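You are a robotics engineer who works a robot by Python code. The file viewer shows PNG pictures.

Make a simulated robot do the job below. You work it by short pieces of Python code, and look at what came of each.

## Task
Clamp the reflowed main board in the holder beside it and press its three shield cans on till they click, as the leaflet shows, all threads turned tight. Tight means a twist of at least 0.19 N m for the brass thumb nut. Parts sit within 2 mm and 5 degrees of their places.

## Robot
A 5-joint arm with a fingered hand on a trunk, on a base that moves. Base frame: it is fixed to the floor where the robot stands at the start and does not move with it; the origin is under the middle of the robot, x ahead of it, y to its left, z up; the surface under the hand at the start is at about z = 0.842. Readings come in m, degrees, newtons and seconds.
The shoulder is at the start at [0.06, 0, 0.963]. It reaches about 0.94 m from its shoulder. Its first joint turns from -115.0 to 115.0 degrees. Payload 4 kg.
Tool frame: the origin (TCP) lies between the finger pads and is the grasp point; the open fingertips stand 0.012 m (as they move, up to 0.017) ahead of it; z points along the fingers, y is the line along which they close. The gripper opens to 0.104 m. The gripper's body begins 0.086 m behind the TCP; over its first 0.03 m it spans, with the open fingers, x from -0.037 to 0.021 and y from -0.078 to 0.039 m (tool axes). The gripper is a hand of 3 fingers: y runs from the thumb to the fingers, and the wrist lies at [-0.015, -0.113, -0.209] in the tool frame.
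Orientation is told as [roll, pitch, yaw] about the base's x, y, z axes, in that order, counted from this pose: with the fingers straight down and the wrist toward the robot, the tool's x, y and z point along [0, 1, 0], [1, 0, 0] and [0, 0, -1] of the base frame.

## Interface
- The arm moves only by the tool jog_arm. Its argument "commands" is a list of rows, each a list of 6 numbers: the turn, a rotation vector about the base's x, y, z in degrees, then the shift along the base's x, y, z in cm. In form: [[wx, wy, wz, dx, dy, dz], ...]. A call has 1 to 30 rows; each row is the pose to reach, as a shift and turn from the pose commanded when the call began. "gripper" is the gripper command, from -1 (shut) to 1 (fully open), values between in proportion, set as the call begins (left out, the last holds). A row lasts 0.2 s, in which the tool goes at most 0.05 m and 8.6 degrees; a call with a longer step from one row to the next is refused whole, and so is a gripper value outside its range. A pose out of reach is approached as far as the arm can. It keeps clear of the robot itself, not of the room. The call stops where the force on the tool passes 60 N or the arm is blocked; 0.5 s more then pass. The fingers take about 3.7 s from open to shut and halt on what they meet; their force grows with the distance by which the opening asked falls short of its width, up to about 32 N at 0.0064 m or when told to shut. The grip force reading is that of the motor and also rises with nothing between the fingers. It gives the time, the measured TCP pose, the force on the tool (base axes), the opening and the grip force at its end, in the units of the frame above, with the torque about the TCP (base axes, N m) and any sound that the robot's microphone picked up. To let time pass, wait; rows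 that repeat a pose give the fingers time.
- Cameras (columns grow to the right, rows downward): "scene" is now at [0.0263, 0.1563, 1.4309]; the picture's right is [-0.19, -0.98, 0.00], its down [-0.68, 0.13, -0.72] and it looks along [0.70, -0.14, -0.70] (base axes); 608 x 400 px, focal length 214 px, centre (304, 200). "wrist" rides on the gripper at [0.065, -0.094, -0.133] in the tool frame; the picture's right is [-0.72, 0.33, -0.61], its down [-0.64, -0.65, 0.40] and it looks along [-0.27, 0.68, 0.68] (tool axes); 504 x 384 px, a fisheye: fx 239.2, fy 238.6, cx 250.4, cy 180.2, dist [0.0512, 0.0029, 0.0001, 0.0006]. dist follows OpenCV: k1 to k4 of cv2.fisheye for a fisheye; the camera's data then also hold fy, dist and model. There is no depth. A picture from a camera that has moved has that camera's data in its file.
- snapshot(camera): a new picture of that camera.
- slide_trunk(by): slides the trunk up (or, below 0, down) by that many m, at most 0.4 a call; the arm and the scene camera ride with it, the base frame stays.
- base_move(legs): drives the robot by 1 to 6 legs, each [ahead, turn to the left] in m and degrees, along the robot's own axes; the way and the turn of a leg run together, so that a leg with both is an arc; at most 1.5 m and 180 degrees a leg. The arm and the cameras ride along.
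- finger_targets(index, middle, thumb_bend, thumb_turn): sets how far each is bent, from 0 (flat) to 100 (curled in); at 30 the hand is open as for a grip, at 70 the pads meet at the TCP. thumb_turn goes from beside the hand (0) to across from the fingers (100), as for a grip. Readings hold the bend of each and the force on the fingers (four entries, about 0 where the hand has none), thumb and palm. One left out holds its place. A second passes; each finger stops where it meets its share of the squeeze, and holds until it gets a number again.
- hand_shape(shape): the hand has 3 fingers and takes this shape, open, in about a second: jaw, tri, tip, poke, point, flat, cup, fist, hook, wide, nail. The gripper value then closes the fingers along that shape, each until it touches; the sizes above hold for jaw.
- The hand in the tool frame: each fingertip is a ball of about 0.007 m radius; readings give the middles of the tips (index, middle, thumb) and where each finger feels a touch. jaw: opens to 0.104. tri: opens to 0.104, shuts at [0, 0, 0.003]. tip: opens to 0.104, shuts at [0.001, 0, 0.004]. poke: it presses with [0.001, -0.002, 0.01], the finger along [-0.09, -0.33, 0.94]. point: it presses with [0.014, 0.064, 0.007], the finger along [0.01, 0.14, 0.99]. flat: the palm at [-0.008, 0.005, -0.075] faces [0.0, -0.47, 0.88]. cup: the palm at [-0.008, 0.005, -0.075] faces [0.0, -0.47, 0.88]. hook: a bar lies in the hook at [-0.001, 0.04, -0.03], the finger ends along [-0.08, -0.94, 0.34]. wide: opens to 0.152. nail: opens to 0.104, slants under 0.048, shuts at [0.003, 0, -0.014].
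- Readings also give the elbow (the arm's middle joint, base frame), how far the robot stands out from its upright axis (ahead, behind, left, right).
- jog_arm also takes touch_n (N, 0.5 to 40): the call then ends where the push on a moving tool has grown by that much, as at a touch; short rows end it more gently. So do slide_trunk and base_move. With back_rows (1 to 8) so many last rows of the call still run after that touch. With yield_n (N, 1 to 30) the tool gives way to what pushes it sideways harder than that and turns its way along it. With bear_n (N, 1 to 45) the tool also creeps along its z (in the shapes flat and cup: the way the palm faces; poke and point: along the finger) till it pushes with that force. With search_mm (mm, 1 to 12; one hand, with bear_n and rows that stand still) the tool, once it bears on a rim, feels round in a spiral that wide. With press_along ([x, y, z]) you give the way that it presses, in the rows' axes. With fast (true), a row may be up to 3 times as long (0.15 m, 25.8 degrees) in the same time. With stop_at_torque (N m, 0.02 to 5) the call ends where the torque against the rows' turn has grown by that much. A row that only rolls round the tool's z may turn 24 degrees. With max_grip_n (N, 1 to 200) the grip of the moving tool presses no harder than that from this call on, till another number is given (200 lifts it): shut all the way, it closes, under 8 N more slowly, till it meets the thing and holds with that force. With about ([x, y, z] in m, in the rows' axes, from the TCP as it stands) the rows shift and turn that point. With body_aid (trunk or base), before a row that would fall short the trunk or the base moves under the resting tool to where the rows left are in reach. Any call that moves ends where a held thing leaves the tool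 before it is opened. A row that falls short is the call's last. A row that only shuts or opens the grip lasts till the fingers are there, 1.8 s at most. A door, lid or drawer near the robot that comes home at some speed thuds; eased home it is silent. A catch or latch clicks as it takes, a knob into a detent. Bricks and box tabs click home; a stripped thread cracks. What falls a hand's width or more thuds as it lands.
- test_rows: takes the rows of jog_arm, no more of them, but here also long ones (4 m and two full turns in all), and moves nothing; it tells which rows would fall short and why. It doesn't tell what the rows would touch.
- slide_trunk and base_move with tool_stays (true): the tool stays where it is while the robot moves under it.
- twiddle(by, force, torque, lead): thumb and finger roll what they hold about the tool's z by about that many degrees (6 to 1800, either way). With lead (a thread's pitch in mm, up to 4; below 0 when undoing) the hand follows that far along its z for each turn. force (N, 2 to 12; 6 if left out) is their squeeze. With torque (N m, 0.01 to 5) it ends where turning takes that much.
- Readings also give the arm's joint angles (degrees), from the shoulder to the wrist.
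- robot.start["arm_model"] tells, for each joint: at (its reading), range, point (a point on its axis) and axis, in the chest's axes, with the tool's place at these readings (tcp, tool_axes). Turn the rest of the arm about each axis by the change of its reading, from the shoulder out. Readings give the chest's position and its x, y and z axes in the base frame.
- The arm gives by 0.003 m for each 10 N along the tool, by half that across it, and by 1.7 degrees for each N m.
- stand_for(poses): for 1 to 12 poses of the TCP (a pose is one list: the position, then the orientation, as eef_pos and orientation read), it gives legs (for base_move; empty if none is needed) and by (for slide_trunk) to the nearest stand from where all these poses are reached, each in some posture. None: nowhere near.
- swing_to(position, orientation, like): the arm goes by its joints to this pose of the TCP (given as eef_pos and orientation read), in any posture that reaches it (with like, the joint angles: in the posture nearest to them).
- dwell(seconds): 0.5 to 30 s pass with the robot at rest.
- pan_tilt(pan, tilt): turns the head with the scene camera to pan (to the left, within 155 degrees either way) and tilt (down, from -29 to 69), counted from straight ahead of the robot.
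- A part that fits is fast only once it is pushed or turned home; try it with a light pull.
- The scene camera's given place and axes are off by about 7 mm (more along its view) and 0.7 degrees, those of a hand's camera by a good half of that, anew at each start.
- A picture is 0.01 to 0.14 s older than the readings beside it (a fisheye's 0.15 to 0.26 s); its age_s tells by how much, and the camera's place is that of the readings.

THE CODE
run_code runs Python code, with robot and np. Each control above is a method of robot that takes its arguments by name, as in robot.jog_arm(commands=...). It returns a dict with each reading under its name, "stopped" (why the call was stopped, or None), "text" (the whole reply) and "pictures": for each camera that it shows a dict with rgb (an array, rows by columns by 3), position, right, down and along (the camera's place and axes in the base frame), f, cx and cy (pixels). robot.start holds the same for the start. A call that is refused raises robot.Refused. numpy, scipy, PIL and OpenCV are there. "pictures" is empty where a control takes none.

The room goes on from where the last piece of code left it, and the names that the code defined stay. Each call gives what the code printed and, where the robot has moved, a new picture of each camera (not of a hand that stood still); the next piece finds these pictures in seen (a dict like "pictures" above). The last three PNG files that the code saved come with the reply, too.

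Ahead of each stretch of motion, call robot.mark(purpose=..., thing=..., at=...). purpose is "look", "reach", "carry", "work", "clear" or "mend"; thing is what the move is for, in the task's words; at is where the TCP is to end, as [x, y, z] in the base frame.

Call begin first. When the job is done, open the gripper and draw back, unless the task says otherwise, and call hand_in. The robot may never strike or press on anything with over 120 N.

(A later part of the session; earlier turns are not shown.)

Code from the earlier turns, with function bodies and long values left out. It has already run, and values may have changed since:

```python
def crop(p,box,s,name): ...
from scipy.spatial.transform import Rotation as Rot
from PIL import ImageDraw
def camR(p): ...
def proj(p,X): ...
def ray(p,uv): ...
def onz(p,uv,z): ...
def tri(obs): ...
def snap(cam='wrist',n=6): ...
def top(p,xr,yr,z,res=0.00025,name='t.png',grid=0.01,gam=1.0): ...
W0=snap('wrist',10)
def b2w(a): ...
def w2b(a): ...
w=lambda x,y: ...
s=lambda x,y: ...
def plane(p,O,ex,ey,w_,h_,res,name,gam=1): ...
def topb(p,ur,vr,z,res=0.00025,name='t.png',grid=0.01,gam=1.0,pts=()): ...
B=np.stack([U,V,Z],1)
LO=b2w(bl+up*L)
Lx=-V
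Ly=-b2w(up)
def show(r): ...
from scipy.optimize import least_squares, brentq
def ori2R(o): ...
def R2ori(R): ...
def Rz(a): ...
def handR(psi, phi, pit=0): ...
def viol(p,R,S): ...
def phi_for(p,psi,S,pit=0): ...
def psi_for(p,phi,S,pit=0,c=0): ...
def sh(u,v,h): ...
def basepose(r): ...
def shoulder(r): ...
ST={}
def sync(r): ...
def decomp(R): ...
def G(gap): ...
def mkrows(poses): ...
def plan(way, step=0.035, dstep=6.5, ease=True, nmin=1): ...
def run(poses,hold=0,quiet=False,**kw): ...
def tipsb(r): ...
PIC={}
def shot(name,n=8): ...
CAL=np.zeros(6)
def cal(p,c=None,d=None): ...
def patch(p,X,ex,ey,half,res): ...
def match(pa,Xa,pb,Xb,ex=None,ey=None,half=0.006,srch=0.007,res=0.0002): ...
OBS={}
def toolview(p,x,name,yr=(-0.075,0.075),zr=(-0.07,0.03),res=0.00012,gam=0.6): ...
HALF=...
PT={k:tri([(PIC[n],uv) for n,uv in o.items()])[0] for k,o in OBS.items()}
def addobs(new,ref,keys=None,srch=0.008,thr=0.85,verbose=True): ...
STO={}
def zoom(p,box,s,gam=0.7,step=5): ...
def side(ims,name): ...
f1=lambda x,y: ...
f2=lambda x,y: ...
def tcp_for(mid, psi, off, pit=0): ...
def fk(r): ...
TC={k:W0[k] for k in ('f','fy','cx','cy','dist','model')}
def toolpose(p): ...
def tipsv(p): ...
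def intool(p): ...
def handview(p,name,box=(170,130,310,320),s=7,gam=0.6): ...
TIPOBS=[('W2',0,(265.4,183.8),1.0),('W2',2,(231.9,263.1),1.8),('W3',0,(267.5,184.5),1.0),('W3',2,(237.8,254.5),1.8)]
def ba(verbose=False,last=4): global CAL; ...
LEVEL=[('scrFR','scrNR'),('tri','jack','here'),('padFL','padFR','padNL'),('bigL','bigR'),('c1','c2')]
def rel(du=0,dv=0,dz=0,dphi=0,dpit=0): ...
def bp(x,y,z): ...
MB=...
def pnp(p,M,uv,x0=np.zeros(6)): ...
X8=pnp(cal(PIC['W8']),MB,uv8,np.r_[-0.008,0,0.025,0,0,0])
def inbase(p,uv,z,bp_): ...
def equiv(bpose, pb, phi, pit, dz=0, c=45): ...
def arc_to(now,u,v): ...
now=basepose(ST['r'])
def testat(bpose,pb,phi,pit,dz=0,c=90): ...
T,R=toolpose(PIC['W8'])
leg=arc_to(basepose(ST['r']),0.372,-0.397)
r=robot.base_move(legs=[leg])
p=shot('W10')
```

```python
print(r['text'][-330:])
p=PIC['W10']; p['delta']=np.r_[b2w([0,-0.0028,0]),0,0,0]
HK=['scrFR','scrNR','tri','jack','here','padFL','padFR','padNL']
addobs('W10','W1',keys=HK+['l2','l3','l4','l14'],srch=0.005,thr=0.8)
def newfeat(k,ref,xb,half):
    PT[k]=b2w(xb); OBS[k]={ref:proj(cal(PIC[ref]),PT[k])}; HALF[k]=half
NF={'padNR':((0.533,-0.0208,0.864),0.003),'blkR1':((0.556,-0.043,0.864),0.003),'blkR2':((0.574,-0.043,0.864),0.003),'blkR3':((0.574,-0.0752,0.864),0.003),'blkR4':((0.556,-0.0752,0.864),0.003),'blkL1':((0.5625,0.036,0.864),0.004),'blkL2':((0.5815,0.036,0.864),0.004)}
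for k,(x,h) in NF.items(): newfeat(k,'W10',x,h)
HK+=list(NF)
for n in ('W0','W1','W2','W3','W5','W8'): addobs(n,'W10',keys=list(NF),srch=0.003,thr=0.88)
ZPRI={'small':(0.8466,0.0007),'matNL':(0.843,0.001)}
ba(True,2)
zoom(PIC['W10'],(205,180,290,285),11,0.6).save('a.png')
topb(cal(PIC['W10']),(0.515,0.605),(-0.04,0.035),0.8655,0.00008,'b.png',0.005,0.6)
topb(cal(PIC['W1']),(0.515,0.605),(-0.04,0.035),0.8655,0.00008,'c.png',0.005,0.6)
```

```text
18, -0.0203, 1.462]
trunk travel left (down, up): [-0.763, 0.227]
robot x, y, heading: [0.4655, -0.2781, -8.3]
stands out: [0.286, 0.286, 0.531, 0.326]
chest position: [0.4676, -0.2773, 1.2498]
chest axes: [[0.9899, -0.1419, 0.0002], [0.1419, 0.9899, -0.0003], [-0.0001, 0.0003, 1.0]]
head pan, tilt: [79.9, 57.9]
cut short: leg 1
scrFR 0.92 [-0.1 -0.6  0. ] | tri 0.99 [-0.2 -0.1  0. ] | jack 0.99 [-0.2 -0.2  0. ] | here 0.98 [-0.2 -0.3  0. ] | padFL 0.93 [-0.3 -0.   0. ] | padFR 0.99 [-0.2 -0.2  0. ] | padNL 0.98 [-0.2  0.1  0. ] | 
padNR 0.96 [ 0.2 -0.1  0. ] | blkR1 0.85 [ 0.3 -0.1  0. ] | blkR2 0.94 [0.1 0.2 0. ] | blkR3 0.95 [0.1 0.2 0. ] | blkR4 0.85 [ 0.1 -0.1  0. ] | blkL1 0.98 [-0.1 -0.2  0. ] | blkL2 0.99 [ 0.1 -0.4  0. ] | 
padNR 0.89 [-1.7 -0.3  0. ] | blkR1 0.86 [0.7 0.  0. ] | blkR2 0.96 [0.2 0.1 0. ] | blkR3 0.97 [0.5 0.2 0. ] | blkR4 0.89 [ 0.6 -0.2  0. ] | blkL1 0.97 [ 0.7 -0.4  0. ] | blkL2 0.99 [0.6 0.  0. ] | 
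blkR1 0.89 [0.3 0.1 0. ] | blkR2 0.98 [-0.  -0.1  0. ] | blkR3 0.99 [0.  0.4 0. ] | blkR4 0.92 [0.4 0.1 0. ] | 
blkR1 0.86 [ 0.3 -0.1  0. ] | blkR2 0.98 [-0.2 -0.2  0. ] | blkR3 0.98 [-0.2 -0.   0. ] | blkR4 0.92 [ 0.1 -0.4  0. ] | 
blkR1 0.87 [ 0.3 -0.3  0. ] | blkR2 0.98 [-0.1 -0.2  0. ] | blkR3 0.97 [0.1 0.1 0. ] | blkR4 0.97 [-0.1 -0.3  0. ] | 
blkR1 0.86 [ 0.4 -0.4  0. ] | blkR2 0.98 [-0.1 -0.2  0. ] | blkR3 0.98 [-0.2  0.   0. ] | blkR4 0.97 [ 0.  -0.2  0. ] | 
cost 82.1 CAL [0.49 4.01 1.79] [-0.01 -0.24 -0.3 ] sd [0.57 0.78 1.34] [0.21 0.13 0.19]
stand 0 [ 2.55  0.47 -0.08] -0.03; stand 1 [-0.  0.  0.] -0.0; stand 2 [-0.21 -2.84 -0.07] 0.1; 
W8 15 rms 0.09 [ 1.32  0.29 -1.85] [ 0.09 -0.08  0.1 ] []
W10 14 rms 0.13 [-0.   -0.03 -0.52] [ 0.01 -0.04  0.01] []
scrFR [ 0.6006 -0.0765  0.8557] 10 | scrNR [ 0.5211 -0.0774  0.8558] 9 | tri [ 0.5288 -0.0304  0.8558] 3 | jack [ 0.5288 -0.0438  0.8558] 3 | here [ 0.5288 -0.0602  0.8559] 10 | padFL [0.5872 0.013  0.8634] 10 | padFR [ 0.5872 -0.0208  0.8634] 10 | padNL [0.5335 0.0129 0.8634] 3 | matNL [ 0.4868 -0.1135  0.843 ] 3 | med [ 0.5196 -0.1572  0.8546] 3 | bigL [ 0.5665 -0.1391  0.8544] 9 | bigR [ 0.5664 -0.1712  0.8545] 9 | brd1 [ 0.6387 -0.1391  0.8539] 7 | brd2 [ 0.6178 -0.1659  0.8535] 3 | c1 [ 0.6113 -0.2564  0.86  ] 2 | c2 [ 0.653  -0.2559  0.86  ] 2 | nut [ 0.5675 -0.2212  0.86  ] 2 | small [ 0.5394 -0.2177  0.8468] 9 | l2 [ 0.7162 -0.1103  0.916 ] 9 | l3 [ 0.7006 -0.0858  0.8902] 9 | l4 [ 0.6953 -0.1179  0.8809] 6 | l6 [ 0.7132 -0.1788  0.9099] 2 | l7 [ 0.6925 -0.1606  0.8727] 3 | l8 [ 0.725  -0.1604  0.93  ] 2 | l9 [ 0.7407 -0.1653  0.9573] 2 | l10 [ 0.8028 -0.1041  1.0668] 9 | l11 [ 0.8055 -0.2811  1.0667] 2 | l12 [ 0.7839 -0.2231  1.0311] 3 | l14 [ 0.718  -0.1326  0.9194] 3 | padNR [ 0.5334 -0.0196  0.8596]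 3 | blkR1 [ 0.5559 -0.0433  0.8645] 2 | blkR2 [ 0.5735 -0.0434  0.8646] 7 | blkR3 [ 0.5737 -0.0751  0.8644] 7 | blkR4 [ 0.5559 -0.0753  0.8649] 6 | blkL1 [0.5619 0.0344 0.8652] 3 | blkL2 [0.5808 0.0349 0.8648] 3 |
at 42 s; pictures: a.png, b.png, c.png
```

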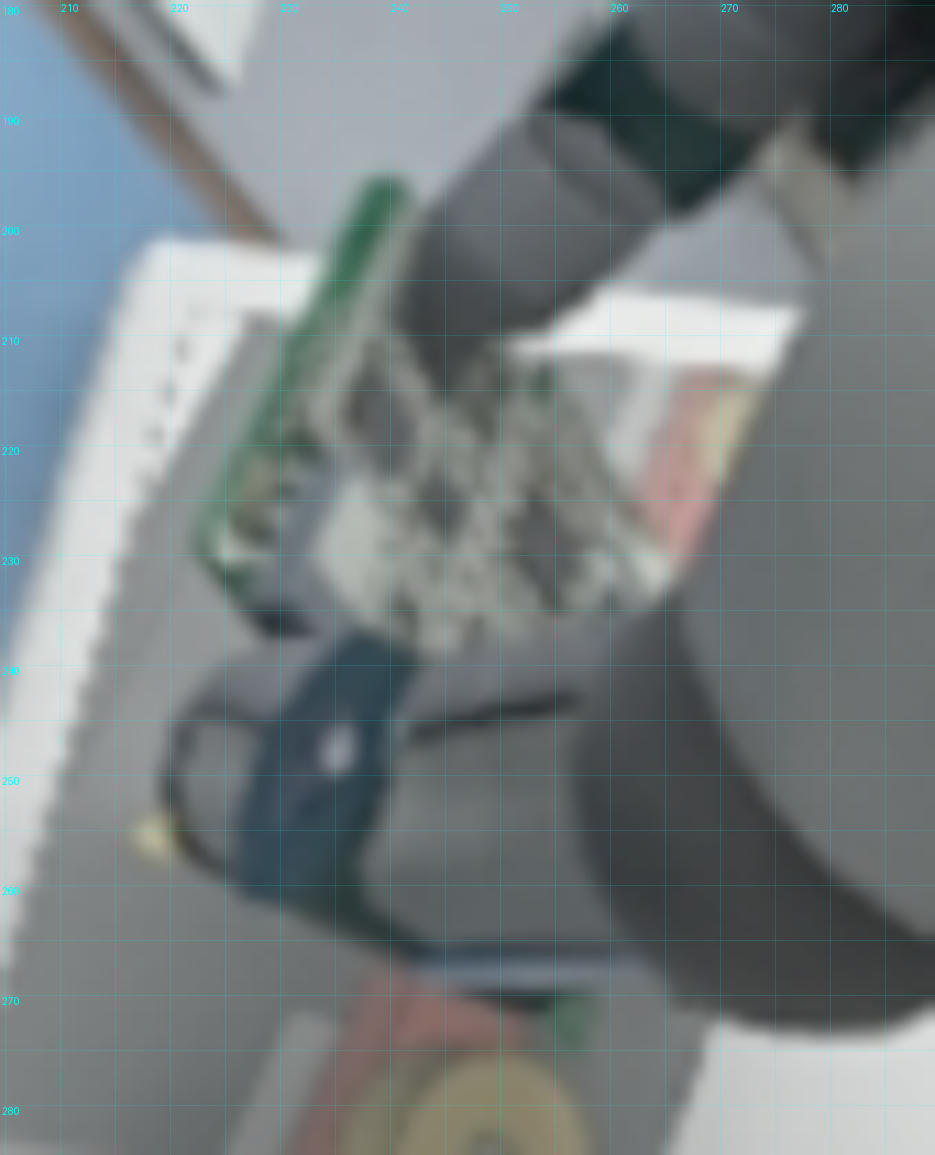

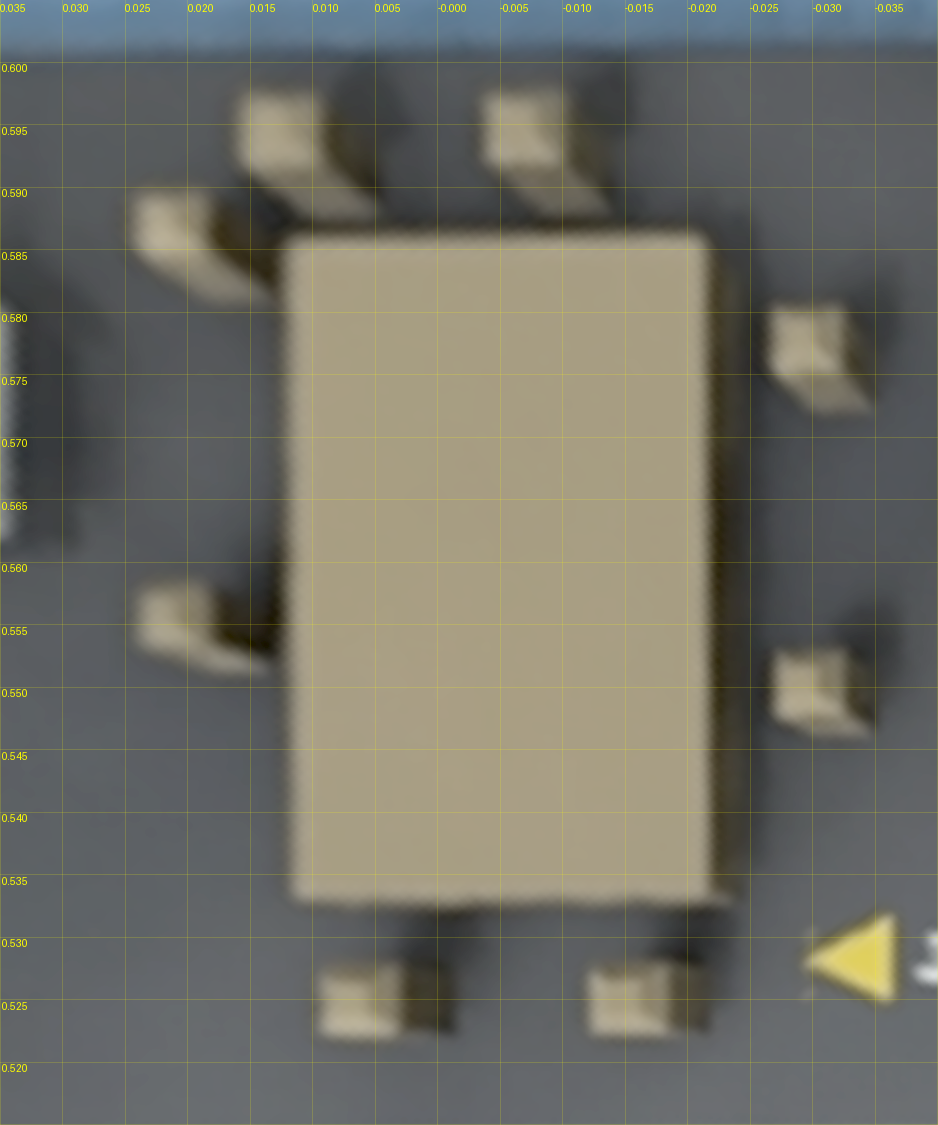

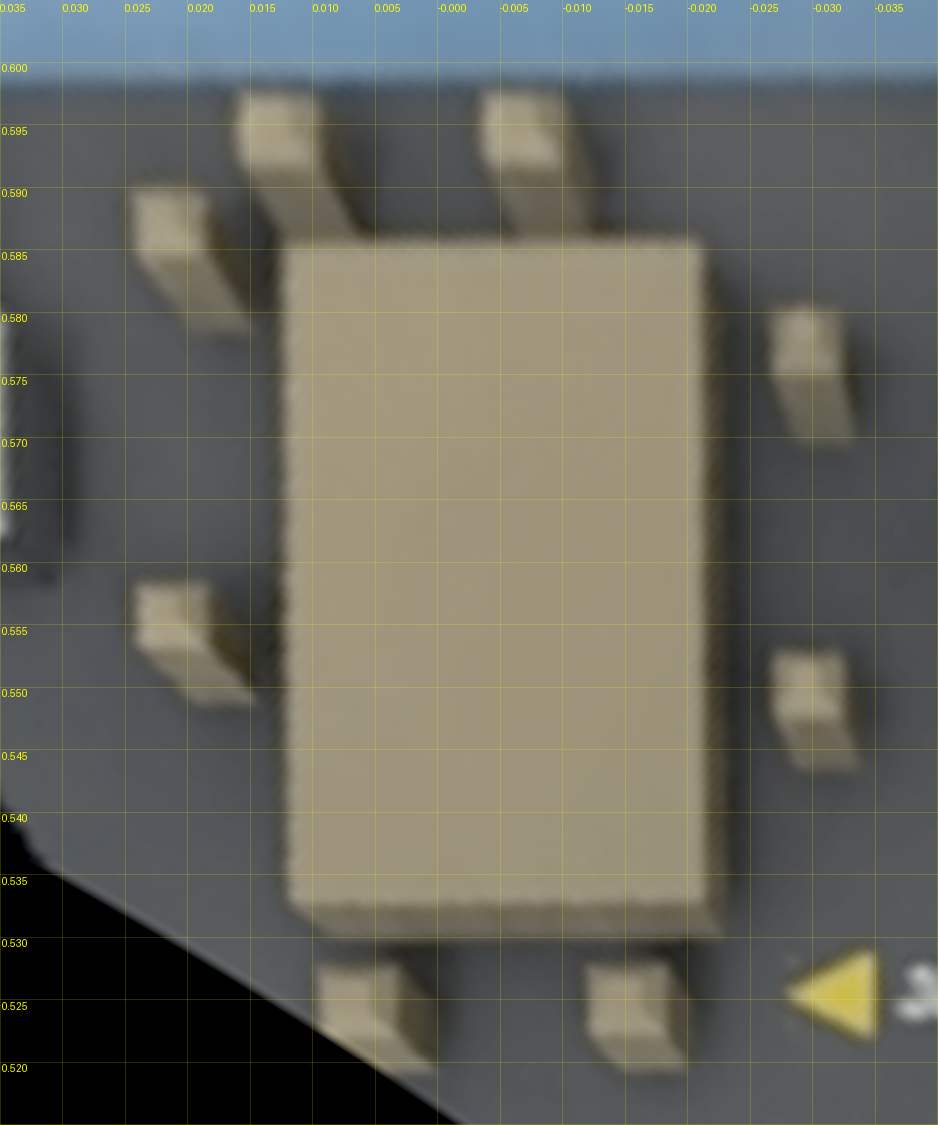

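```python
OBS.pop('padNR'); HK.remove('padNR')
c2=cal(PIC['W2']); 
# board model from the picture on its rest, about its jack corner (long edge along +u, short along +v)
M0=w2b(MB)-[0.6116,-0.1258,0.8536]; BM=np.c_[-M0[:,1],M0[:,0],M0[:,2]]; print(BM*1e3)
def fitpose(p,M,uv,x0,wt=None):
    f=lambda x:b2w(Rot.from_rotvec(x[3:]).apply(M)+x[:3])
    so=least_squares(lambda x:(proj(p,f(x))-uv).ravel(),x0,x_scale=[1e-3]*3+[.02]*3); print('res',so.fun.round(1)); return so.x
uv10=np.array([(190,535),(390,174),(578,1056),(545,358),(543,552),(380,408),(441,503),(358,555)])/11+[205,180]-0.5
x=fitpose(cal(PIC['W10']),BM,uv10,np.r_[0.61,0,0.925,0,0,-0.2]); print(x[:3],np.degrees(x[3:]))
T,R=toolpose(PIC['W10']); HELD=(R.T@(b2w(x[:3])-T),R.T@B@Rot.from_rotvec(x[3:]).as_matrix())
print('touch in board',(np.array([[0,0.0229,0.012],[0.0012,-0.018,0.0035]])-HELD[0])@HELD[1]*1e3)
def seeoff(p):
    # map pose minus commanded pose, from a picture
    T,R=toolpose(p); ST['dp']=T-ST['p']; ST['dR']=R@ST['R'].T; print('map-aim',(w2b(ST['dp'])*1e3).round(1),w2b(Rot.from_matrix(ST['dR']).as_rotvec(degrees=True)).round(2))
def heldpose(T,R,pt=(0,0,0)):
    Rb=B.T@R@HELD[1]; return w2b(T+R@HELD[0])+Rb@np.array(pt),Rot.from_matrix(Rb).as_euler('xyz',degrees=True)
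def aim_held(pt,tgt,yaw,lvl=0,tilt=0):
    psi,ph,pi=decomp(ST['R'])
    def g(x):
        p=b2w(x[:3]); R=handR(psi_for(p,x[3],ST['S'],x[4],psi),x[3],x[4]); return heldpose(p+ST['dp'],ST['dR']@R,pt)
    def f(x):
        a,e=g(x); return np.r_[(a-tgt)*1e3,(e[2]-yaw+180)%360-180,(e[lvl]-tilt+180)%360-180]
    so=least_squares(f,np.r_[w2b(ST['p']),ph,pi],x_scale=[1e-3]*3+[1,1]); print('aim',so.x,'part angles',g(so.x)[1].round(1)); return tuple(so.x)
seeoff(PIC['W10'])
t=aim_held((0.025,0.022,0),(0.5529,-0.0044,0.8735),0.2)
pl=plan([(t[0]+0.01,t[1]+0.003,0.905,t[3],t[4]),t],step=0.025)
print(robot.test_rows(commands=mkrows(pl))['text'])
```

```text
[[-0.0233 -0.3586  0.    ]
 [ 2.0529 42.5488  0.    ]
 [53.2649  0.3335  0.    ]
 [24.5447 46.3551  0.    ]
 [28.2137 30.6171  1.    ]
 [ 9.1127 22.7156  1.    ]
 [18.0448 23.2653  1.    ]
 [ 8.1264  8.2112  4.    ]]
res [ 0.3  1.2  0.7  0.1  0.2  0.6  0.1  0.9 -1.  -1.7  0.1  0.6  0.2 -0.1 -0.6 -1.6]
[0.6164 0.0094 0.9204] [ -0.1691  -0.4388 -10.6979]
touch in board [[ 9.3042 39.0712  1.8007]
 [10.1272 -2.7102  2.1717]]
map-aim [-0.  -3.7 -1.4] [-0.08 -0.02  0.02]
aim [ 0.5358 -0.0085  0.8832 21.2279  9.8987] part angles [ 0.  -2.4  0.2]
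every row is in reach
fingertips at the last pose, as now bent (base frame): [[0.508, 0.167, 0.883], [0.509, 0.129, 0.939], [0.527, 0.125, 0.876]]
at 42 s; pictures: scene, wrist
```

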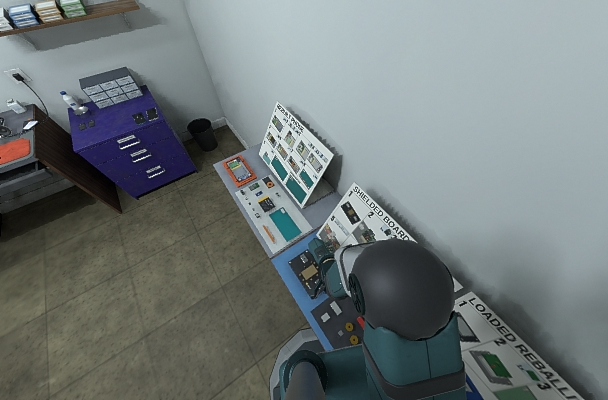

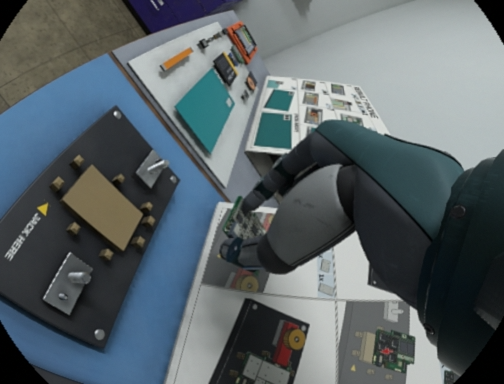

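```python
r=run(pl)
def locate(name,ref,keys,st,srch=0.003,thr=0.85,guess=True):
    # camera pose from known features only
    p=PIC[name]; p['st']=st; a=STO.get(st,np.zeros(6)); C0=b2w([0.58,-0.08,0.86]); d0=np.r_[a[:3]+np.cross(a[3:],p['position']-C0),a[3:]]; p['delta']=d0
    for it in range(2):
        for rf in ref[::-1]:
            ks=[k for k in keys if rf in OBS[k] and rf==next(q for q in ref if q in OBS[k])]
            if ks: addobs(name,rf,keys=ks,srch=srch if it==0 else 0.0015,thr=thr,verbose=False)
        ks=[k for k in keys if name in OBS[k]]; X=np.array([PT[k] for k in ks]); uv=np.array([OBS[k][name] for k in ks])
        sg=np.r_[[0.001]*3,[np.radians(0.17)]*3] if st in STO else np.r_[0.01,0.01,0.001,np.radians([0.17,0.17,0.5])]
        so=least_squares(lambda d:np.r_[(proj(cal(p,None,d),X)-uv).ravel()/0.2,(d-d0)/sg],p['delta'],loss='soft_l1',f_scale=2,x_scale=1e-3); p['delta']=so.x
    e=proj(cal(p),X)-uv; print(name,len(ks),ks,'rms',np.sqrt((e**2).mean()).round(2),'delta',(w2b(so.x[:3])*1e3).round(1),np.degrees(so.x[3:]).round(2))
    if st not in STO: STO[st]=np.r_[so.x[:2]-np.cross([0,0,so.x[5]],p['position']-C0)[:2],0,0,0,so.x[5]]
    seeoff(p)
def over(p,box,s,lines,name,gam=0.6):
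    I=zoom(p,box,s,gam,step=10); d=ImageDraw.Draw(I); q=cal(p)
    for L,col in lines:
        L=np.array(L,float)
        for a,b in zip(L[:-1],L[1:]):
            n=max(2,int(np.linalg.norm(b-a)/0.0012)); 
            for uv in (proj(q,b2w(np.linspace(a,b,n)))+.5-box[:2])*s: d.ellipse([uv[0]-1,uv[1]-1,uv[0]+1,uv[1]+1],fill=col)
    if name: I.save(name)
    return I
def rect(u0,u1,v0,v1,z): return [(u0,v0,z),(u1,v0,z),(u1,v1,z),(u0,v1,z),(u0,v0,z)]
p=shot('W11'); locate('W11',['W10'],HK,2)
print(heldpose(*toolpose(p)))
zc=heldpose(*toolpose(p))[0][2]
over(p,(185,170,295,310),8,[(rect(0.5277,0.5917,-0.0266,0.0185,0.8655),'yellow'),(rect(0.5277,0.5917,-0.0266,0.0185,zc),'magenta')],'a.png')
```

```text
stop None t 43.7 tcp(b) [ 0.536  -0.0074  0.884 ] ori [-21.2, -10.0, 113.7] F(b) [-1.2  0.2  0.2] M [-0.02, -0.03, -0.02]
 gap 0.0299 gf 5.6 bend [58.0, 100.0, 58.0, 100.0] ff [5.6, 0.0, 0.0, 0.1, 4.8, 0.0] tips [[0.0, 0.0214, 0.0039], [-0.0087, -0.0034, -0.0578], [-0.0006, -0.024, 0.0033]]
 q [-100.1, 54.6, 0.0, 135.4, 0.0, -61.3, -27.3] chest(b) [ 0.3682 -0.4     1.2498] head -24.85 [0.4655, -0.2781, -8.2]
   touch : [[0.0002, 0.0221, 0.0107], None, [0.0013, -0.0188, 0.0045]]
   joints allow a turn about the tool's z of : [0.0, 0.0]
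 aim [ 0.5358 -0.0085  0.8832] [97.05 21.23  9.9 ] is [97.  21.2 10. ]
Traceback (most recent call last):
  File "code36", line 26, in <module>
    p=shot('W11'); locate('W11',['W10'],HK,2)
                   ~~~~~~^^^^^^^^^^^^^^^^^^^^
  File "code36", line 12, in locate
    so=least_squares(lambda d:np.r_[(proj(cal(p,None,d),X)-uv).ravel()/0.2,(d-d0)/sg],p['delta'],loss='soft_l1',f_scale=2,x_scale=1e-3); p['delta']=so.x
  File "code36", line 12, in <lambda>
    so=least_squares(lambda d:np.r_[(proj(cal(p,None,d),X)-uv).ravel()/0.2,(d-d0)/sg],p['delta'],loss='soft_l1',f_scale=2,x_scale=1e-3); p['delta']=so.x
                                     ~~~~^^^^^^^^^^^^^^^^^
  File "code2", line 15, in proj
    return np.stack([u,v],1).reshape(*sh,2)
           ~~~~~~~~~~~~~~~~~~~~~~~~~^^^^^^^
ValueError: cannot reshape array of size 0 into shape (2,)
at 44 s; pictures: scene, wrist
```

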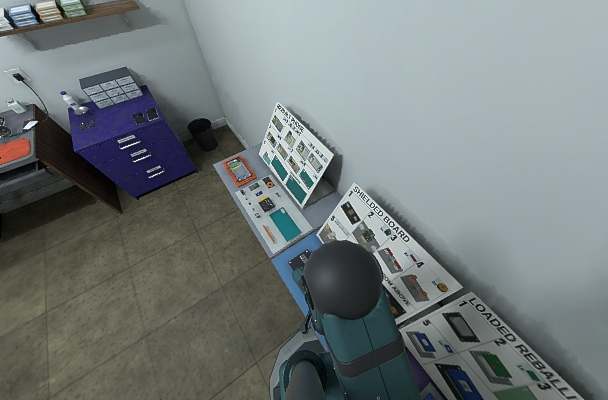

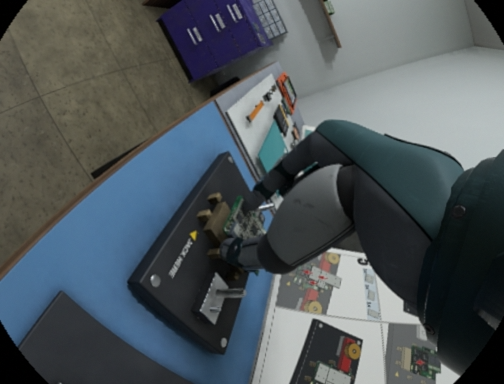

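```python
p=PIC['W11']; print(p['delta'])
addobs('W11','W10',keys=HK,srch=0.007,thr=0.8); addobs('W11','W1',keys=HK+['matNL','l2','l3','l4','l14'],srch=0.007,thr=0.8)
L=[(rect(0.5277,0.5917,-0.0266,0.0185,0.8655),'yellow'),(rect(0.5335,0.5872,-0.0208,0.013,0.8634),'magenta'),(rect(0.5559,0.5736,-0.0752,-0.0433,0.8645),'magenta')]
over(p,(110,140,310,360),5,L,'a.png')
topb(cal(p),(0.48,0.64),(-0.10,0.10),0.8558,0.00015,'b.png',0.01,0.7,pts=[w2b(PT[k]) for k in ('scrFR','scrNR','tri','jack','here')])
```

```text
[ 0.0008 -0.003  -0.0001  0.     -0.      0.0018]
scrFR 0 [0. 0. 0.] | tri 0.97 [-6.4 -2.   0. ] | jack 0.97 [-6.4 -1.5  0. ] | here 0.97 [-6.4 -1.1  0. ] | padFL 0.87 [ 5.5 -3.4  0. ] | padFR 0.67 [-5.6  3.   0. ] | padNL 0 [0. 0. 0.] | blkR1 0 [0. 0. 0.] | blkR2 0 [0. 0. 0.] | blkR3 0 [0. 0. 0.] | blkR4 0 [0. 0. 0.] | blkL1 0.71 [ 6.3 -1.   0. ] | blkL2 0.85 [ 6.  -5.2  0. ] | 
scrFR 0 [0. 0. 0.] | scrNR 0.93 [-5.8 -0.9  0. ] | tri 0.98 [-6.4 -2.   0. ] | jack 0.98 [-6.3 -1.5  0. ] | here 0.99 [-6.3 -1.2  0. ] | padFL 0.81 [ 5.4 -3.3  0. ] | padFR 0.64 [-5.5  3.2  0. ] | padNL 0 [0. 0. 0.] | blkR2 0 [0. 0. 0.] | blkR3 0 [0. 0. 0.] | blkR4 0 [0. 0. 0.] | blkL1 0.67 [ 6.5 -0.7  0. ] | blkL2 0.81 [ 5.8 -5.4  0. ] | matNL 0.98 [-4.4  0.6  0. ] |
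at 44 s; pictures: a.png, b.png
```

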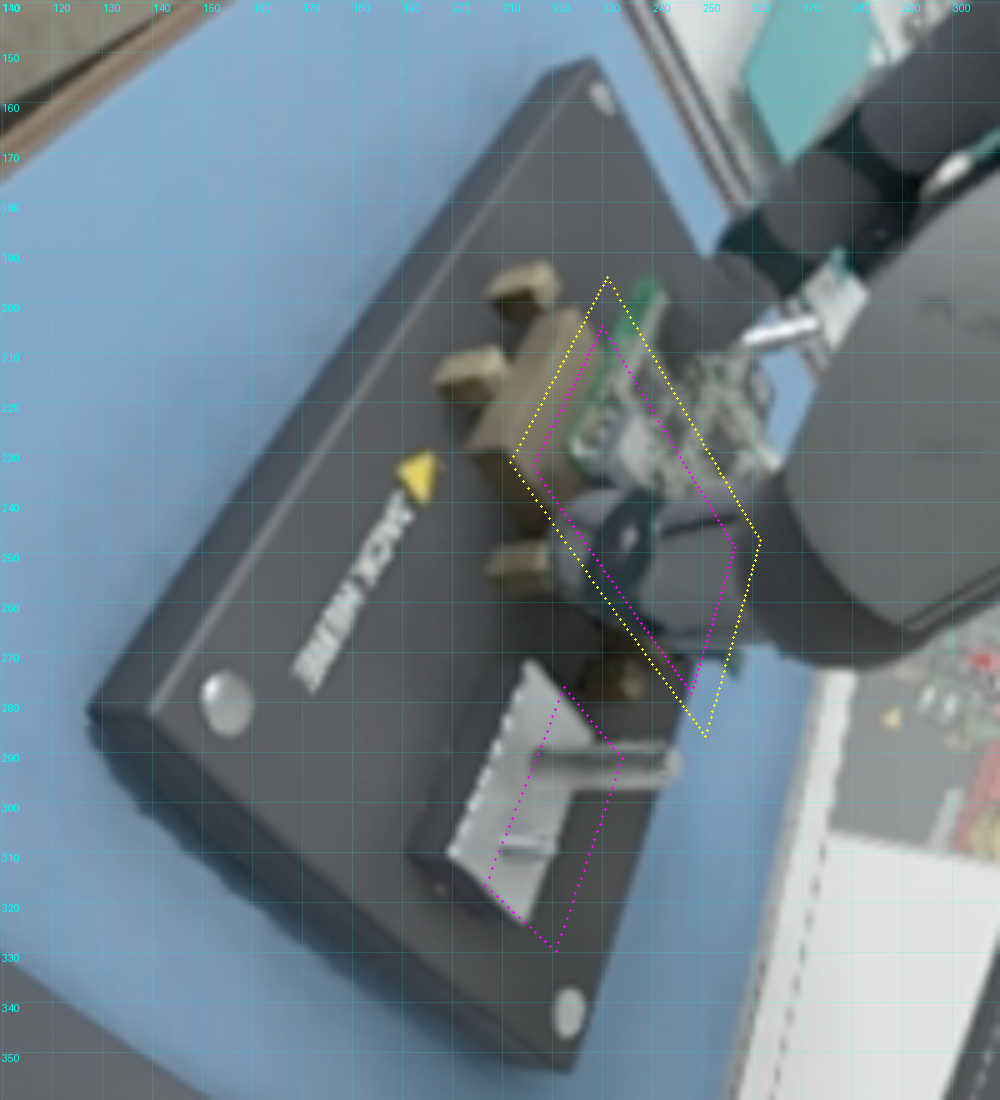

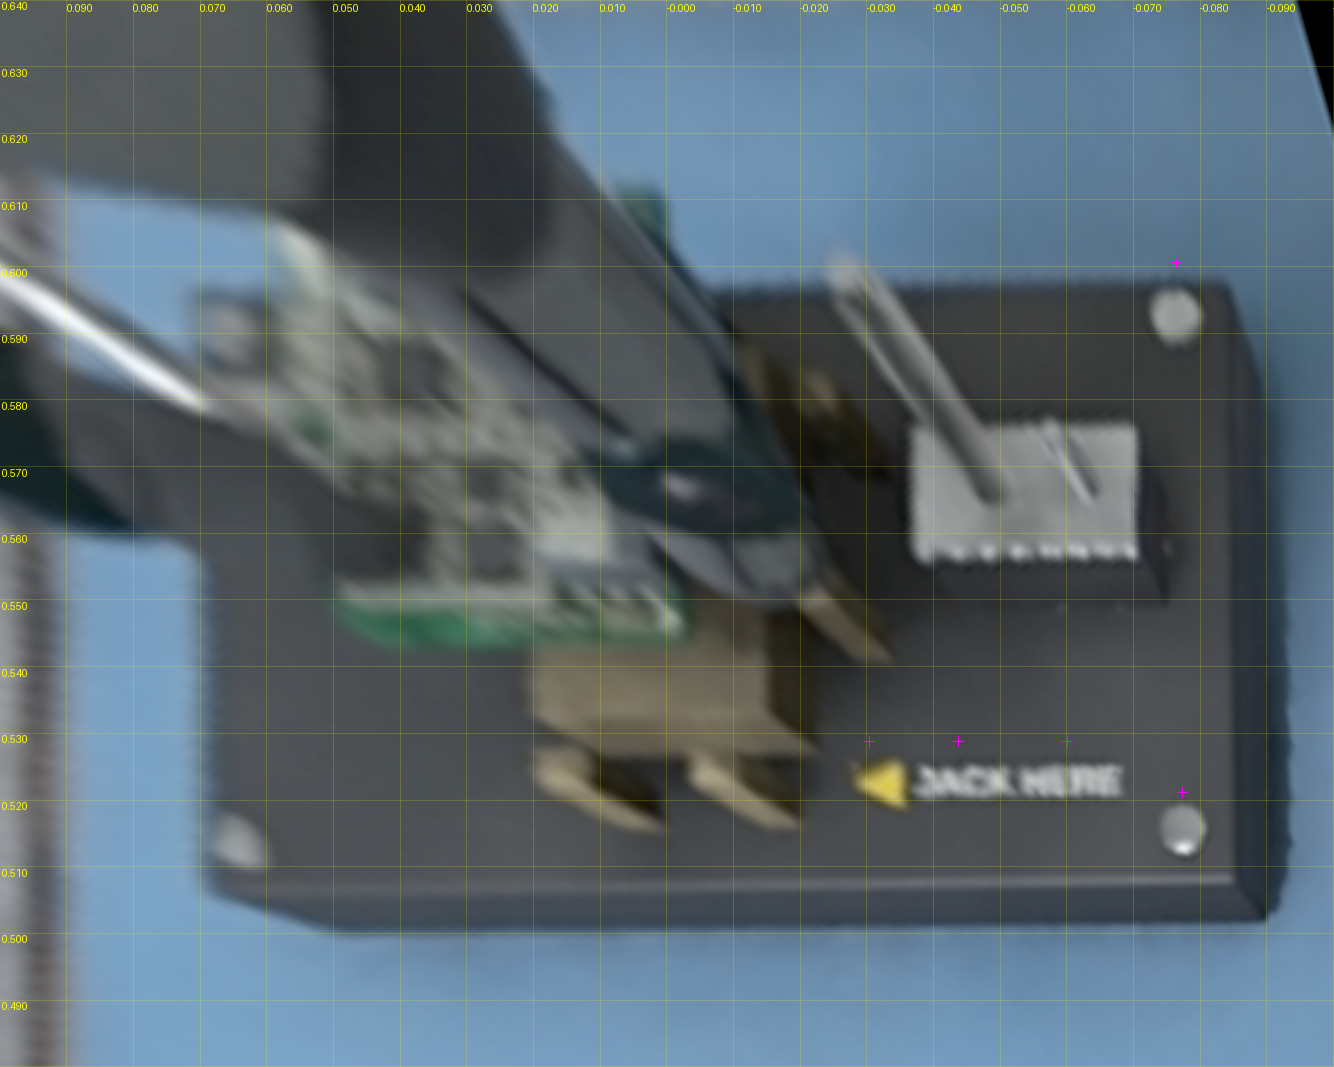

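```python
for k in OBS:
    if k not in('scrNR','tri','jack','here','matNL'): OBS[k].pop('W11',None)
c10=cal(PIC['W10'])
def from_top(c,ub,vb,z0,z): return w2b(onz(c,proj(c,b2w([ub,vb,z0])),z))
newfeat('scrNL','W10',from_top(c10,0.520,0.0625,0.864,0.856),0.007); newfeat('scrFL','W10',from_top(c10,0.5955,0.0627,0.864,0.856),0.007)
HK+=['scrNL','scrFL']; addobs('W0','W10',keys=['scrFL'],srch=0.003)
Lp=np.array([w2b(PT[k]) for k in PT if k[0]=='l' and k[1].isdigit()]); co=np.linalg.lstsq(np.c_[np.ones(len(Lp)),Lp[:,1],Lp[:,2]],Lp[:,0],rcond=None)[0]
def onleaf(c,uv):
    o=w2b(c['position']); d=w2b(ray(c,uv)); n=np.array([1,-co[1],-co[2]]); return o+d*(co[0]-n@o)/(n@d)
for k,(a,b) in {'l20':(62,745),'l21':(248,939),'l22':(342,820),'l23':(172,865),'l24':(462,640),'l25':(413,792),'l26':(500,657)}.items():
    newfeat(k,'W0',onleaf(cal(W0),proj(W0,LO+Lx*a*0.0003+Ly*b*0.0003)),0.011)
LK=['l20','l21','l22','l23','l24','l25','l26']
for n in ('W10','W5','W8'): addobs(n,'W0',keys=LK,srch=0.004,thr=0.9)
def solvecam(name,keys,st):
    p=PIC[name]; a=STO.get(st,np.zeros(6)); C0=b2w([0.58,-0.08,0.86]); d0=np.r_[a[:3]+np.cross(a[3:],p['position']-C0),a[3:]]
    ks=[k for k in keys if name in OBS[k]]; X=np.array([PT[k] for k in ks]); uv=np.array([OBS[k][name] for k in ks])
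    sg=np.r_[0.004,0.004,0.002,np.radians([0.25,0.25,0.5])]
    so=least_squares(lambda d:np.r_[(proj(cal(p,None,d),X)-uv).ravel()/0.2,(d-d0)/sg],p['delta'],loss='soft_l1',f_scale=2,x_scale=1e-3); p['delta']=so.x
    return ks,proj(cal(p),X)-uv
solvecam('W11',list(OBS),2)
addobs('W11','W10',keys=['scrFR','scrNL','tri','jack','here','padNL','blkR1','blkR3','blkR4']+LK,srch=0.003,thr=0.85); addobs('W11','W1',keys=['scrNR','matNL'],srch=0.003)
import inspect
SGD=np.r_[0.002,0.002,0.0012,np.radians([0.15,0.15,0.3])]
def ba(verbose=False,last=4):
    global CAL
    names=[n for n in PIC if sum(n in o for o in OBS.values())>=4 and not PIC[n].get('skip')]; keys=[k for k in OBS if sum(n in OBS[k] for n in names)>1]
    sts=sorted({PIC[n]['st'] for n in names}); C0=b2w([0.58,-0.08,0.86]); ni,ns=len(names),len(sts)
    idx={n:[i for i,k in enumerate(keys) if n in OBS[k]] for n in names}; uvs={n:np.array([OBS[keys[i]][n] for i in idx[n]]) for n in names}
    LP={n:{k:v for k,v in PIC[n].items() if k not in('rgb','rgbf','r')} for n in names}
    def un(x): return x[:6],x[6:6+6*ns].reshape(ns,6),x[6+6*ns:6+6*ns+6*ni].reshape(ni,6),x[6+6*ns+6*ni:].reshape(-1,3)
    def dl(n,s_,d):
        a=s_[sts.index(PIC[n]['st'])]; return np.r_[a[:3]+np.cross(a[3:],PIC[n]['position']-C0),a[3:]]+d
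    def res(x):
        c,s_,d,X=un(x); out=[c[:3]/0.0025,c[3:]/np.radians(0.3)]
        for j,t in enumerate(sts): out.append(s_[j]/(np.array([.006,.006,.0003,5e-4,5e-4,.01]) if t!=1 else 1e-5))
        out.append((d/SGD).ravel())
        for j,n in enumerate(names):
            e=(proj(cal(LP[n],c,dl(n,s_,d[j])),X[idx[n]])-uvs[n]).ravel()/0.2
            out.append(np.sign(e)*np.sqrt(4*np.log1p(e**2/4)))
        tc=cal(TC,c)
        for n,f,uv,sg in TIPOBS: out.append((proj(tc,np.array(PIC[n]['r']['fingertips'][f]))-uv)/sg)
        for k,(z,sg) in ZPRI.items(): out.append([(X[keys.index(k),2]-z)/sg])
        for k,x_ in FIX.items(): out.append((X[keys.index(k)]-x_)[:2]/0.0001)
        for grp in LEVEL:
            zz=np.array([X[keys.index(k),2] for k in grp if k in keys]); out.append((zz-zz.mean())/0.0002)
        return np.concatenate(out)
    s0=np.array([STO.get(t,np.zeros(6)) for t in sts])
    x0=np.r_[CAL,s0.ravel(),np.concatenate([PIC[n]['delta']-dl(n,s0,np.zeros(6)) for n in names]),np.concatenate([PT[k] for k in keys])]
    so=least_squares(res,x0,x_scale=1e-3,method='lm',ftol=1e-5,xtol=1e-7); c,s_,d,X=un(so.x); CAL=c.copy()
    for j,n in enumerate(names): PIC[n]['delta']=dl(n,s_,d[j])
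    for j,t in enumerate(sts): STO[t]=s_[j].copy()
    for k,x in zip(keys,X): PT[k]=x.copy()
    sd=np.sqrt(np.diag(np.linalg.inv(so.jac.T@so.jac)))
    print('cost',round(so.cost,1),'CAL',(c[:3]*1e3).round(2),np.degrees(c[3:]).round(2),'sd',(sd[:3]*1e3).round(2),np.degrees(sd[3:6]).round(2))
    for j,n in list(enumerate(names))[-last:]:
        e=proj(cal(PIC[n]),X[idx[n]])-uvs[n]; D=PIC[n]['delta']; print(n,len(e),'rms',np.sqrt((e**2).mean()).round(2),(w2b(D[:3])*1e3).round(2),np.degrees(D[3:]).round(2),[keys[i] for i,q in zip(idx[n],e) if np.abs(q).max()>0.7])
    if verbose:
        for k in keys: print(k,w2b(PT[k]),len(OBS[k]),end=' | ')
        print()
FIX={'tri':PT['tri'].copy()}; LEVEL[0]=('scrFR','scrNR','scrNL','scrFL'); LEVEL.append(('blkR1','blkR2','blkR3','blkR4','blkL1','blkL2'))
ba(True,12)
p=PIC['W11']; seeoff(p); print(heldpose(*toolpose(p)))
over(p,(180,180,290,300),9,L+[(rect(0.5277,0.5917,-0.0266,0.0185,heldpose(*toolpose(p))[0][2]),'red')],'a.png')
```

```text
scrFL 0.92 [0.5 0.4 0. ] | 
l20 0 [0. 0. 0.] | l21 0.22 [-0.9 -0.4 -1.6] | l22 0.95 [0.  0.1 0.1] | l23 0 [0. 0. 0.] | l24 0.99 [0.2 0.4 0.3] | l25 0.98 [0.  0.4 0. ] | l26 0.99 [0.2 0.2 0.4] | 
l24 0.46 [-0.4 -1.4 -0.7] | l25 0.99 [-0.1 -0.  -0.1] | l26 0.98 [-0.  0. -0.] | 
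l21 0 [0. 0. 0.] | l22 0.83 [-0.2 -0.7 -0.3] | l24 0.95 [-0.1 -0.4 -0.3] | l25 0.99 [-0.   0.  -0.1] | l26 0.99 [-0. -0. -0.] | 
scrFR 0.87 [1.2 0.6 0. ] | scrNL 0.79 [ 0.3 -0.2  0. ] | tri 0.97 [-0.  0.  0.] | jack 0.97 [-0.   0.1  0. ] | here 0.97 [-0.1  0.   0. ] | padNL 0.95 [-0.6 -0.   0. ] | blkR1 0.75 [-0.   0.2  0. ] | blkR3 0.96 [0.1 0.1 0. ] | blkR4 0.89 [-0.9 -0.6  0. ] | l22 0.95 [ 0.1 -0.3  0.2] | l24 0.99 [ 0.2 -0.5  0.3] | l25 0.98 [ 0.3 -0.5  0.5] | l26 0.99 [ 0.2 -0.6  0.3] | 
scrNR 0.94 [ 0.  -0.3  0. ] | matNL 0.98 [-0.   0.1  0. ] | 
cost 74.5 CAL [0.49 3.84 1.38] [-0.06 -0.17 -0.2 ] sd [0.51 0.55 0.75] [0.18 0.11 0.13]
W0 38 rms 0.14 [ 1.79  0.27 -0.38] [-0.05 -0.03 -0.02] []
W1 34 rms 0.09 [-2.78 -0.42 -0.45] [-0.02  0.15 -0.21] []
W2 23 rms 0.11 [-2.07 -0.19  1.68] [0.   0.15 0.13] []
W3 16 rms 0.1 [-0.06 -0.85  1.08] [0.03 0.05 0.04] []
W4 12 rms 0.15 [ 1.38 -1.46 -0.46] [-0.04 -0.01  0.01] []
W5 18 rms 0.09 [ 0.69  0.35 -1.3 ] [-0.   -0.06 -0.03] []
W6 12 rms 0.06 [ 0.03 -0.26  0.48] [-0.06 -0.1   0.03] []
W7 11 rms 0.09 [1.04 0.17 0.13] [ 0.03 -0.01 -0.01] []
W8 18 rms 0.1 [ 1.29  0.01 -2.01] [ 0.07 -0.09  0.11] []
W10 18 rms 0.15 [ 0.08 -3.29 -0.76] [0.05 0.   0.04] []
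W11 13 rms 0.21 [ 3.12 -3.83  2.91] [-0.02 -0.03 -0.3 ] ['blkR4']
scrFR [ 0.6007 -0.0767  0.8555] 11 | scrNR [ 0.521  -0.0775  0.8553] 10 | tri [ 0.5288 -0.0304  0.8554] 4 | jack [ 0.5288 -0.0438  0.8554] 4 | here [ 0.5287 -0.0603  0.8554] 11 | padFL [0.5876 0.0133 0.8627] 10 | padFR [ 0.5875 -0.0208  0.8627] 10 | padNL [0.5336 0.0133 0.8627] 4 | matNL [ 0.4865 -0.1135  0.8429] 4 | med [ 0.5193 -0.1576  0.8542] 3 | bigL [ 0.5664 -0.1396  0.8539] 9 | bigR [ 0.5663 -0.1718  0.8541] 9 | brd1 [ 0.639  -0.1398  0.8535] 7 | brd2 [ 0.6179 -0.1667  0.8531] 3 | c1 [ 0.6113 -0.2575  0.8596] 2 | c2 [ 0.6532 -0.2572  0.8596] 2 | nut [ 0.5673 -0.2221  0.8595] 2 | small [ 0.539  -0.2184  0.8464] 9 | l2 [ 0.7169 -0.111   0.916 ] 9 | l3 [ 0.7013 -0.0863  0.89  ] 9 | l4 [ 0.6959 -0.1186  0.8807] 6 | l6 [ 0.7137 -0.1798  0.9099] 2 | l7 [ 0.693  -0.1615  0.8725] 3 | l8 [ 0.7256 -0.1613  0.9301] 2 | l9 [ 0.7412 -0.1663  0.9576] 2 | l10 [ 0.8039 -0.105   1.0677] 9 | l11 [ 0.806  -0.2828  1.0676] 2 | l12 [ 0.7846 -0.2245  1.0318] 3 | l14 [ 0.7186 -0.1334  0.9194] 3 | blkR1 [ 0.556  -0.0434  0.864 ] 2 | blkR2 [ 0.5737 -0.0435  0.864 ] 7 | blkR3 [ 0.5738 -0.0754  0.864 ] 8 | blkR4 [ 0.5559 -0.0756  0.8641] 7 | blkL1 [0.5624 0.0351 0.8641] 3 | blkL2 [0.5814 0.0353 0.8641] 3 | scrFL [0.6005 0.0711 0.8554] 2 | l22 [0.7022 0.0086 0.8926] 3 | l24 [ 0.7288 -0.027   0.9389] 4 | l25 [ 0.7061 -0.0125  0.8999] 5 | l26 [ 0.7269 -0.0382  0.9344] 5 | 
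map-aim [ 4.3 -3.3  2.5] [ 0.37 -0.12 -0.34]
(array([ 0.5323, -0.026 ,  0.8763]), array([ 0.4543, -2.5294, -0.178 ]))
at 44 s; pictures: a.png
```

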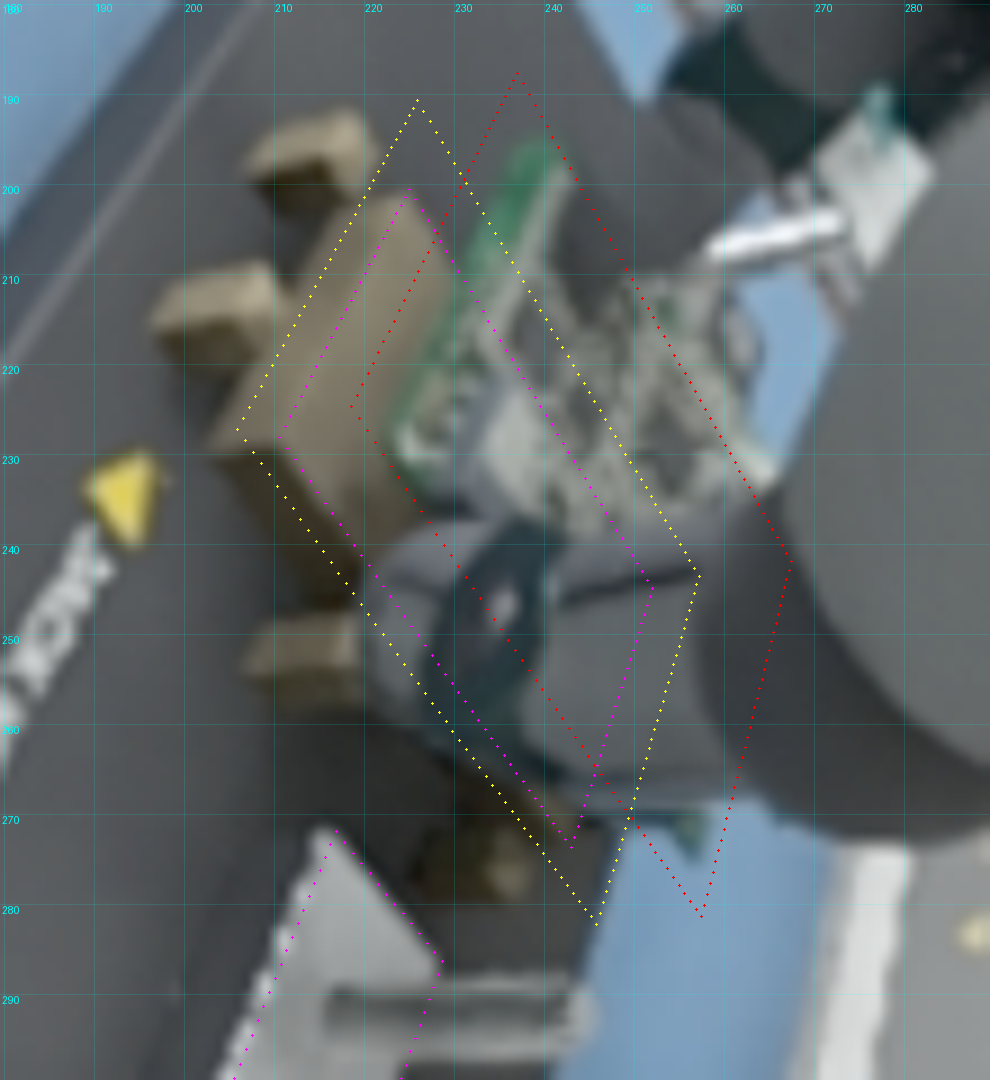

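```python
r=run(plan([rel(-0.0035,0.0004,-0.0075,0.1,-0.3)],step=0.003))
p=shot('W12'); p['st']=2; p['delta']=PIC['W11']['delta'].copy()
def track(name,ref,keys=None,st=None,srch=0.005,thr=0.9):
    p=PIC[name]; p['st']=PIC[ref]['st'] if st is None else st
    if 'delta' not in p: p['delta']=PIC[ref]['delta'].copy()
    keys=[k for k in (keys or OBS) if ref in OBS[k]]
    for s_ in (srch,0.002):
        addobs(name,ref,keys=keys,srch=s_,thr=thr,verbose=False); ks,e=solvecam(name,keys,p['st'])
    for k,q in zip(ks,e):
        if np.abs(q).max()>1.5: OBS[k].pop(name); print('drop',k,end=' ')
    ks,e=solvecam(name,list(OBS),p['st'])
    print(name,len(ks),'rms',np.sqrt((e**2).mean()).round(2),'delta',(w2b(p['delta'][:3])*1e3).round(1),np.degrees(p['delta'][3:]).round(2)); seeoff(p)
track('W12','W11'); print(heldpose(*toolpose(p)),tipsv(p))
over(p,(180,180,290,300),9,[(rect(0.5277,0.5917,-0.0266,0.0185,heldpose(*toolpose(p))[0][2]),'red')],'a.png')
```

```text
stop None t 44.9 tcp(b) [ 0.5321 -0.0076  0.8747] ori [-21.5, -9.8, 114.5] F(b) [-0.4 -0.5 -0.5] M [0.01, -0.04, -0.07]
 gap 0.0299 gf 6.2 bend [58.0, 100.0, 58.0, 100.0] ff [5.8, 0.0, 0.0, 0.0, 5.0, 0.0] tips [[0.0, 0.0214, 0.0039], [-0.0087, -0.0034, -0.0578], [-0.0006, -0.024, 0.0033]]
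 q [-100.6, 56.1, 0.0, 134.7, 0.0, -61.8, -27.6] chest(b) [ 0.3683 -0.4     1.2498] head -24.85 [0.4655, -0.2781, -8.2]
   touch : [[-0.0003, 0.0229, 0.0105], None, [0.0016, -0.0187, 0.0036]]
   joints allow a turn about the tool's z of : [0.0, 0.0]
 aim [ 0.5323 -0.0081  0.8757] [97.72 21.33  9.6 ] is [97.8 21.5  9.8]
W12 12 rms 0.22 delta [ 1.  -5.2  0.5] [ 0.14 -0.08 -0.12]
map-aim [ 2.3 -4.3 -0.3] [ 0.26 -0.18 -0.04]
(array([ 0.527 , -0.0268,  0.866 ]), array([ 0.0503, -2.7282,  0.7921])) [[ 0.5331  0.0092  0.8754]
 [ 0.5234 -0.0272  0.9309]
 [ 0.5395 -0.0352  0.8684]]
at 45 s; pictures: scene, wrist, a.png
```

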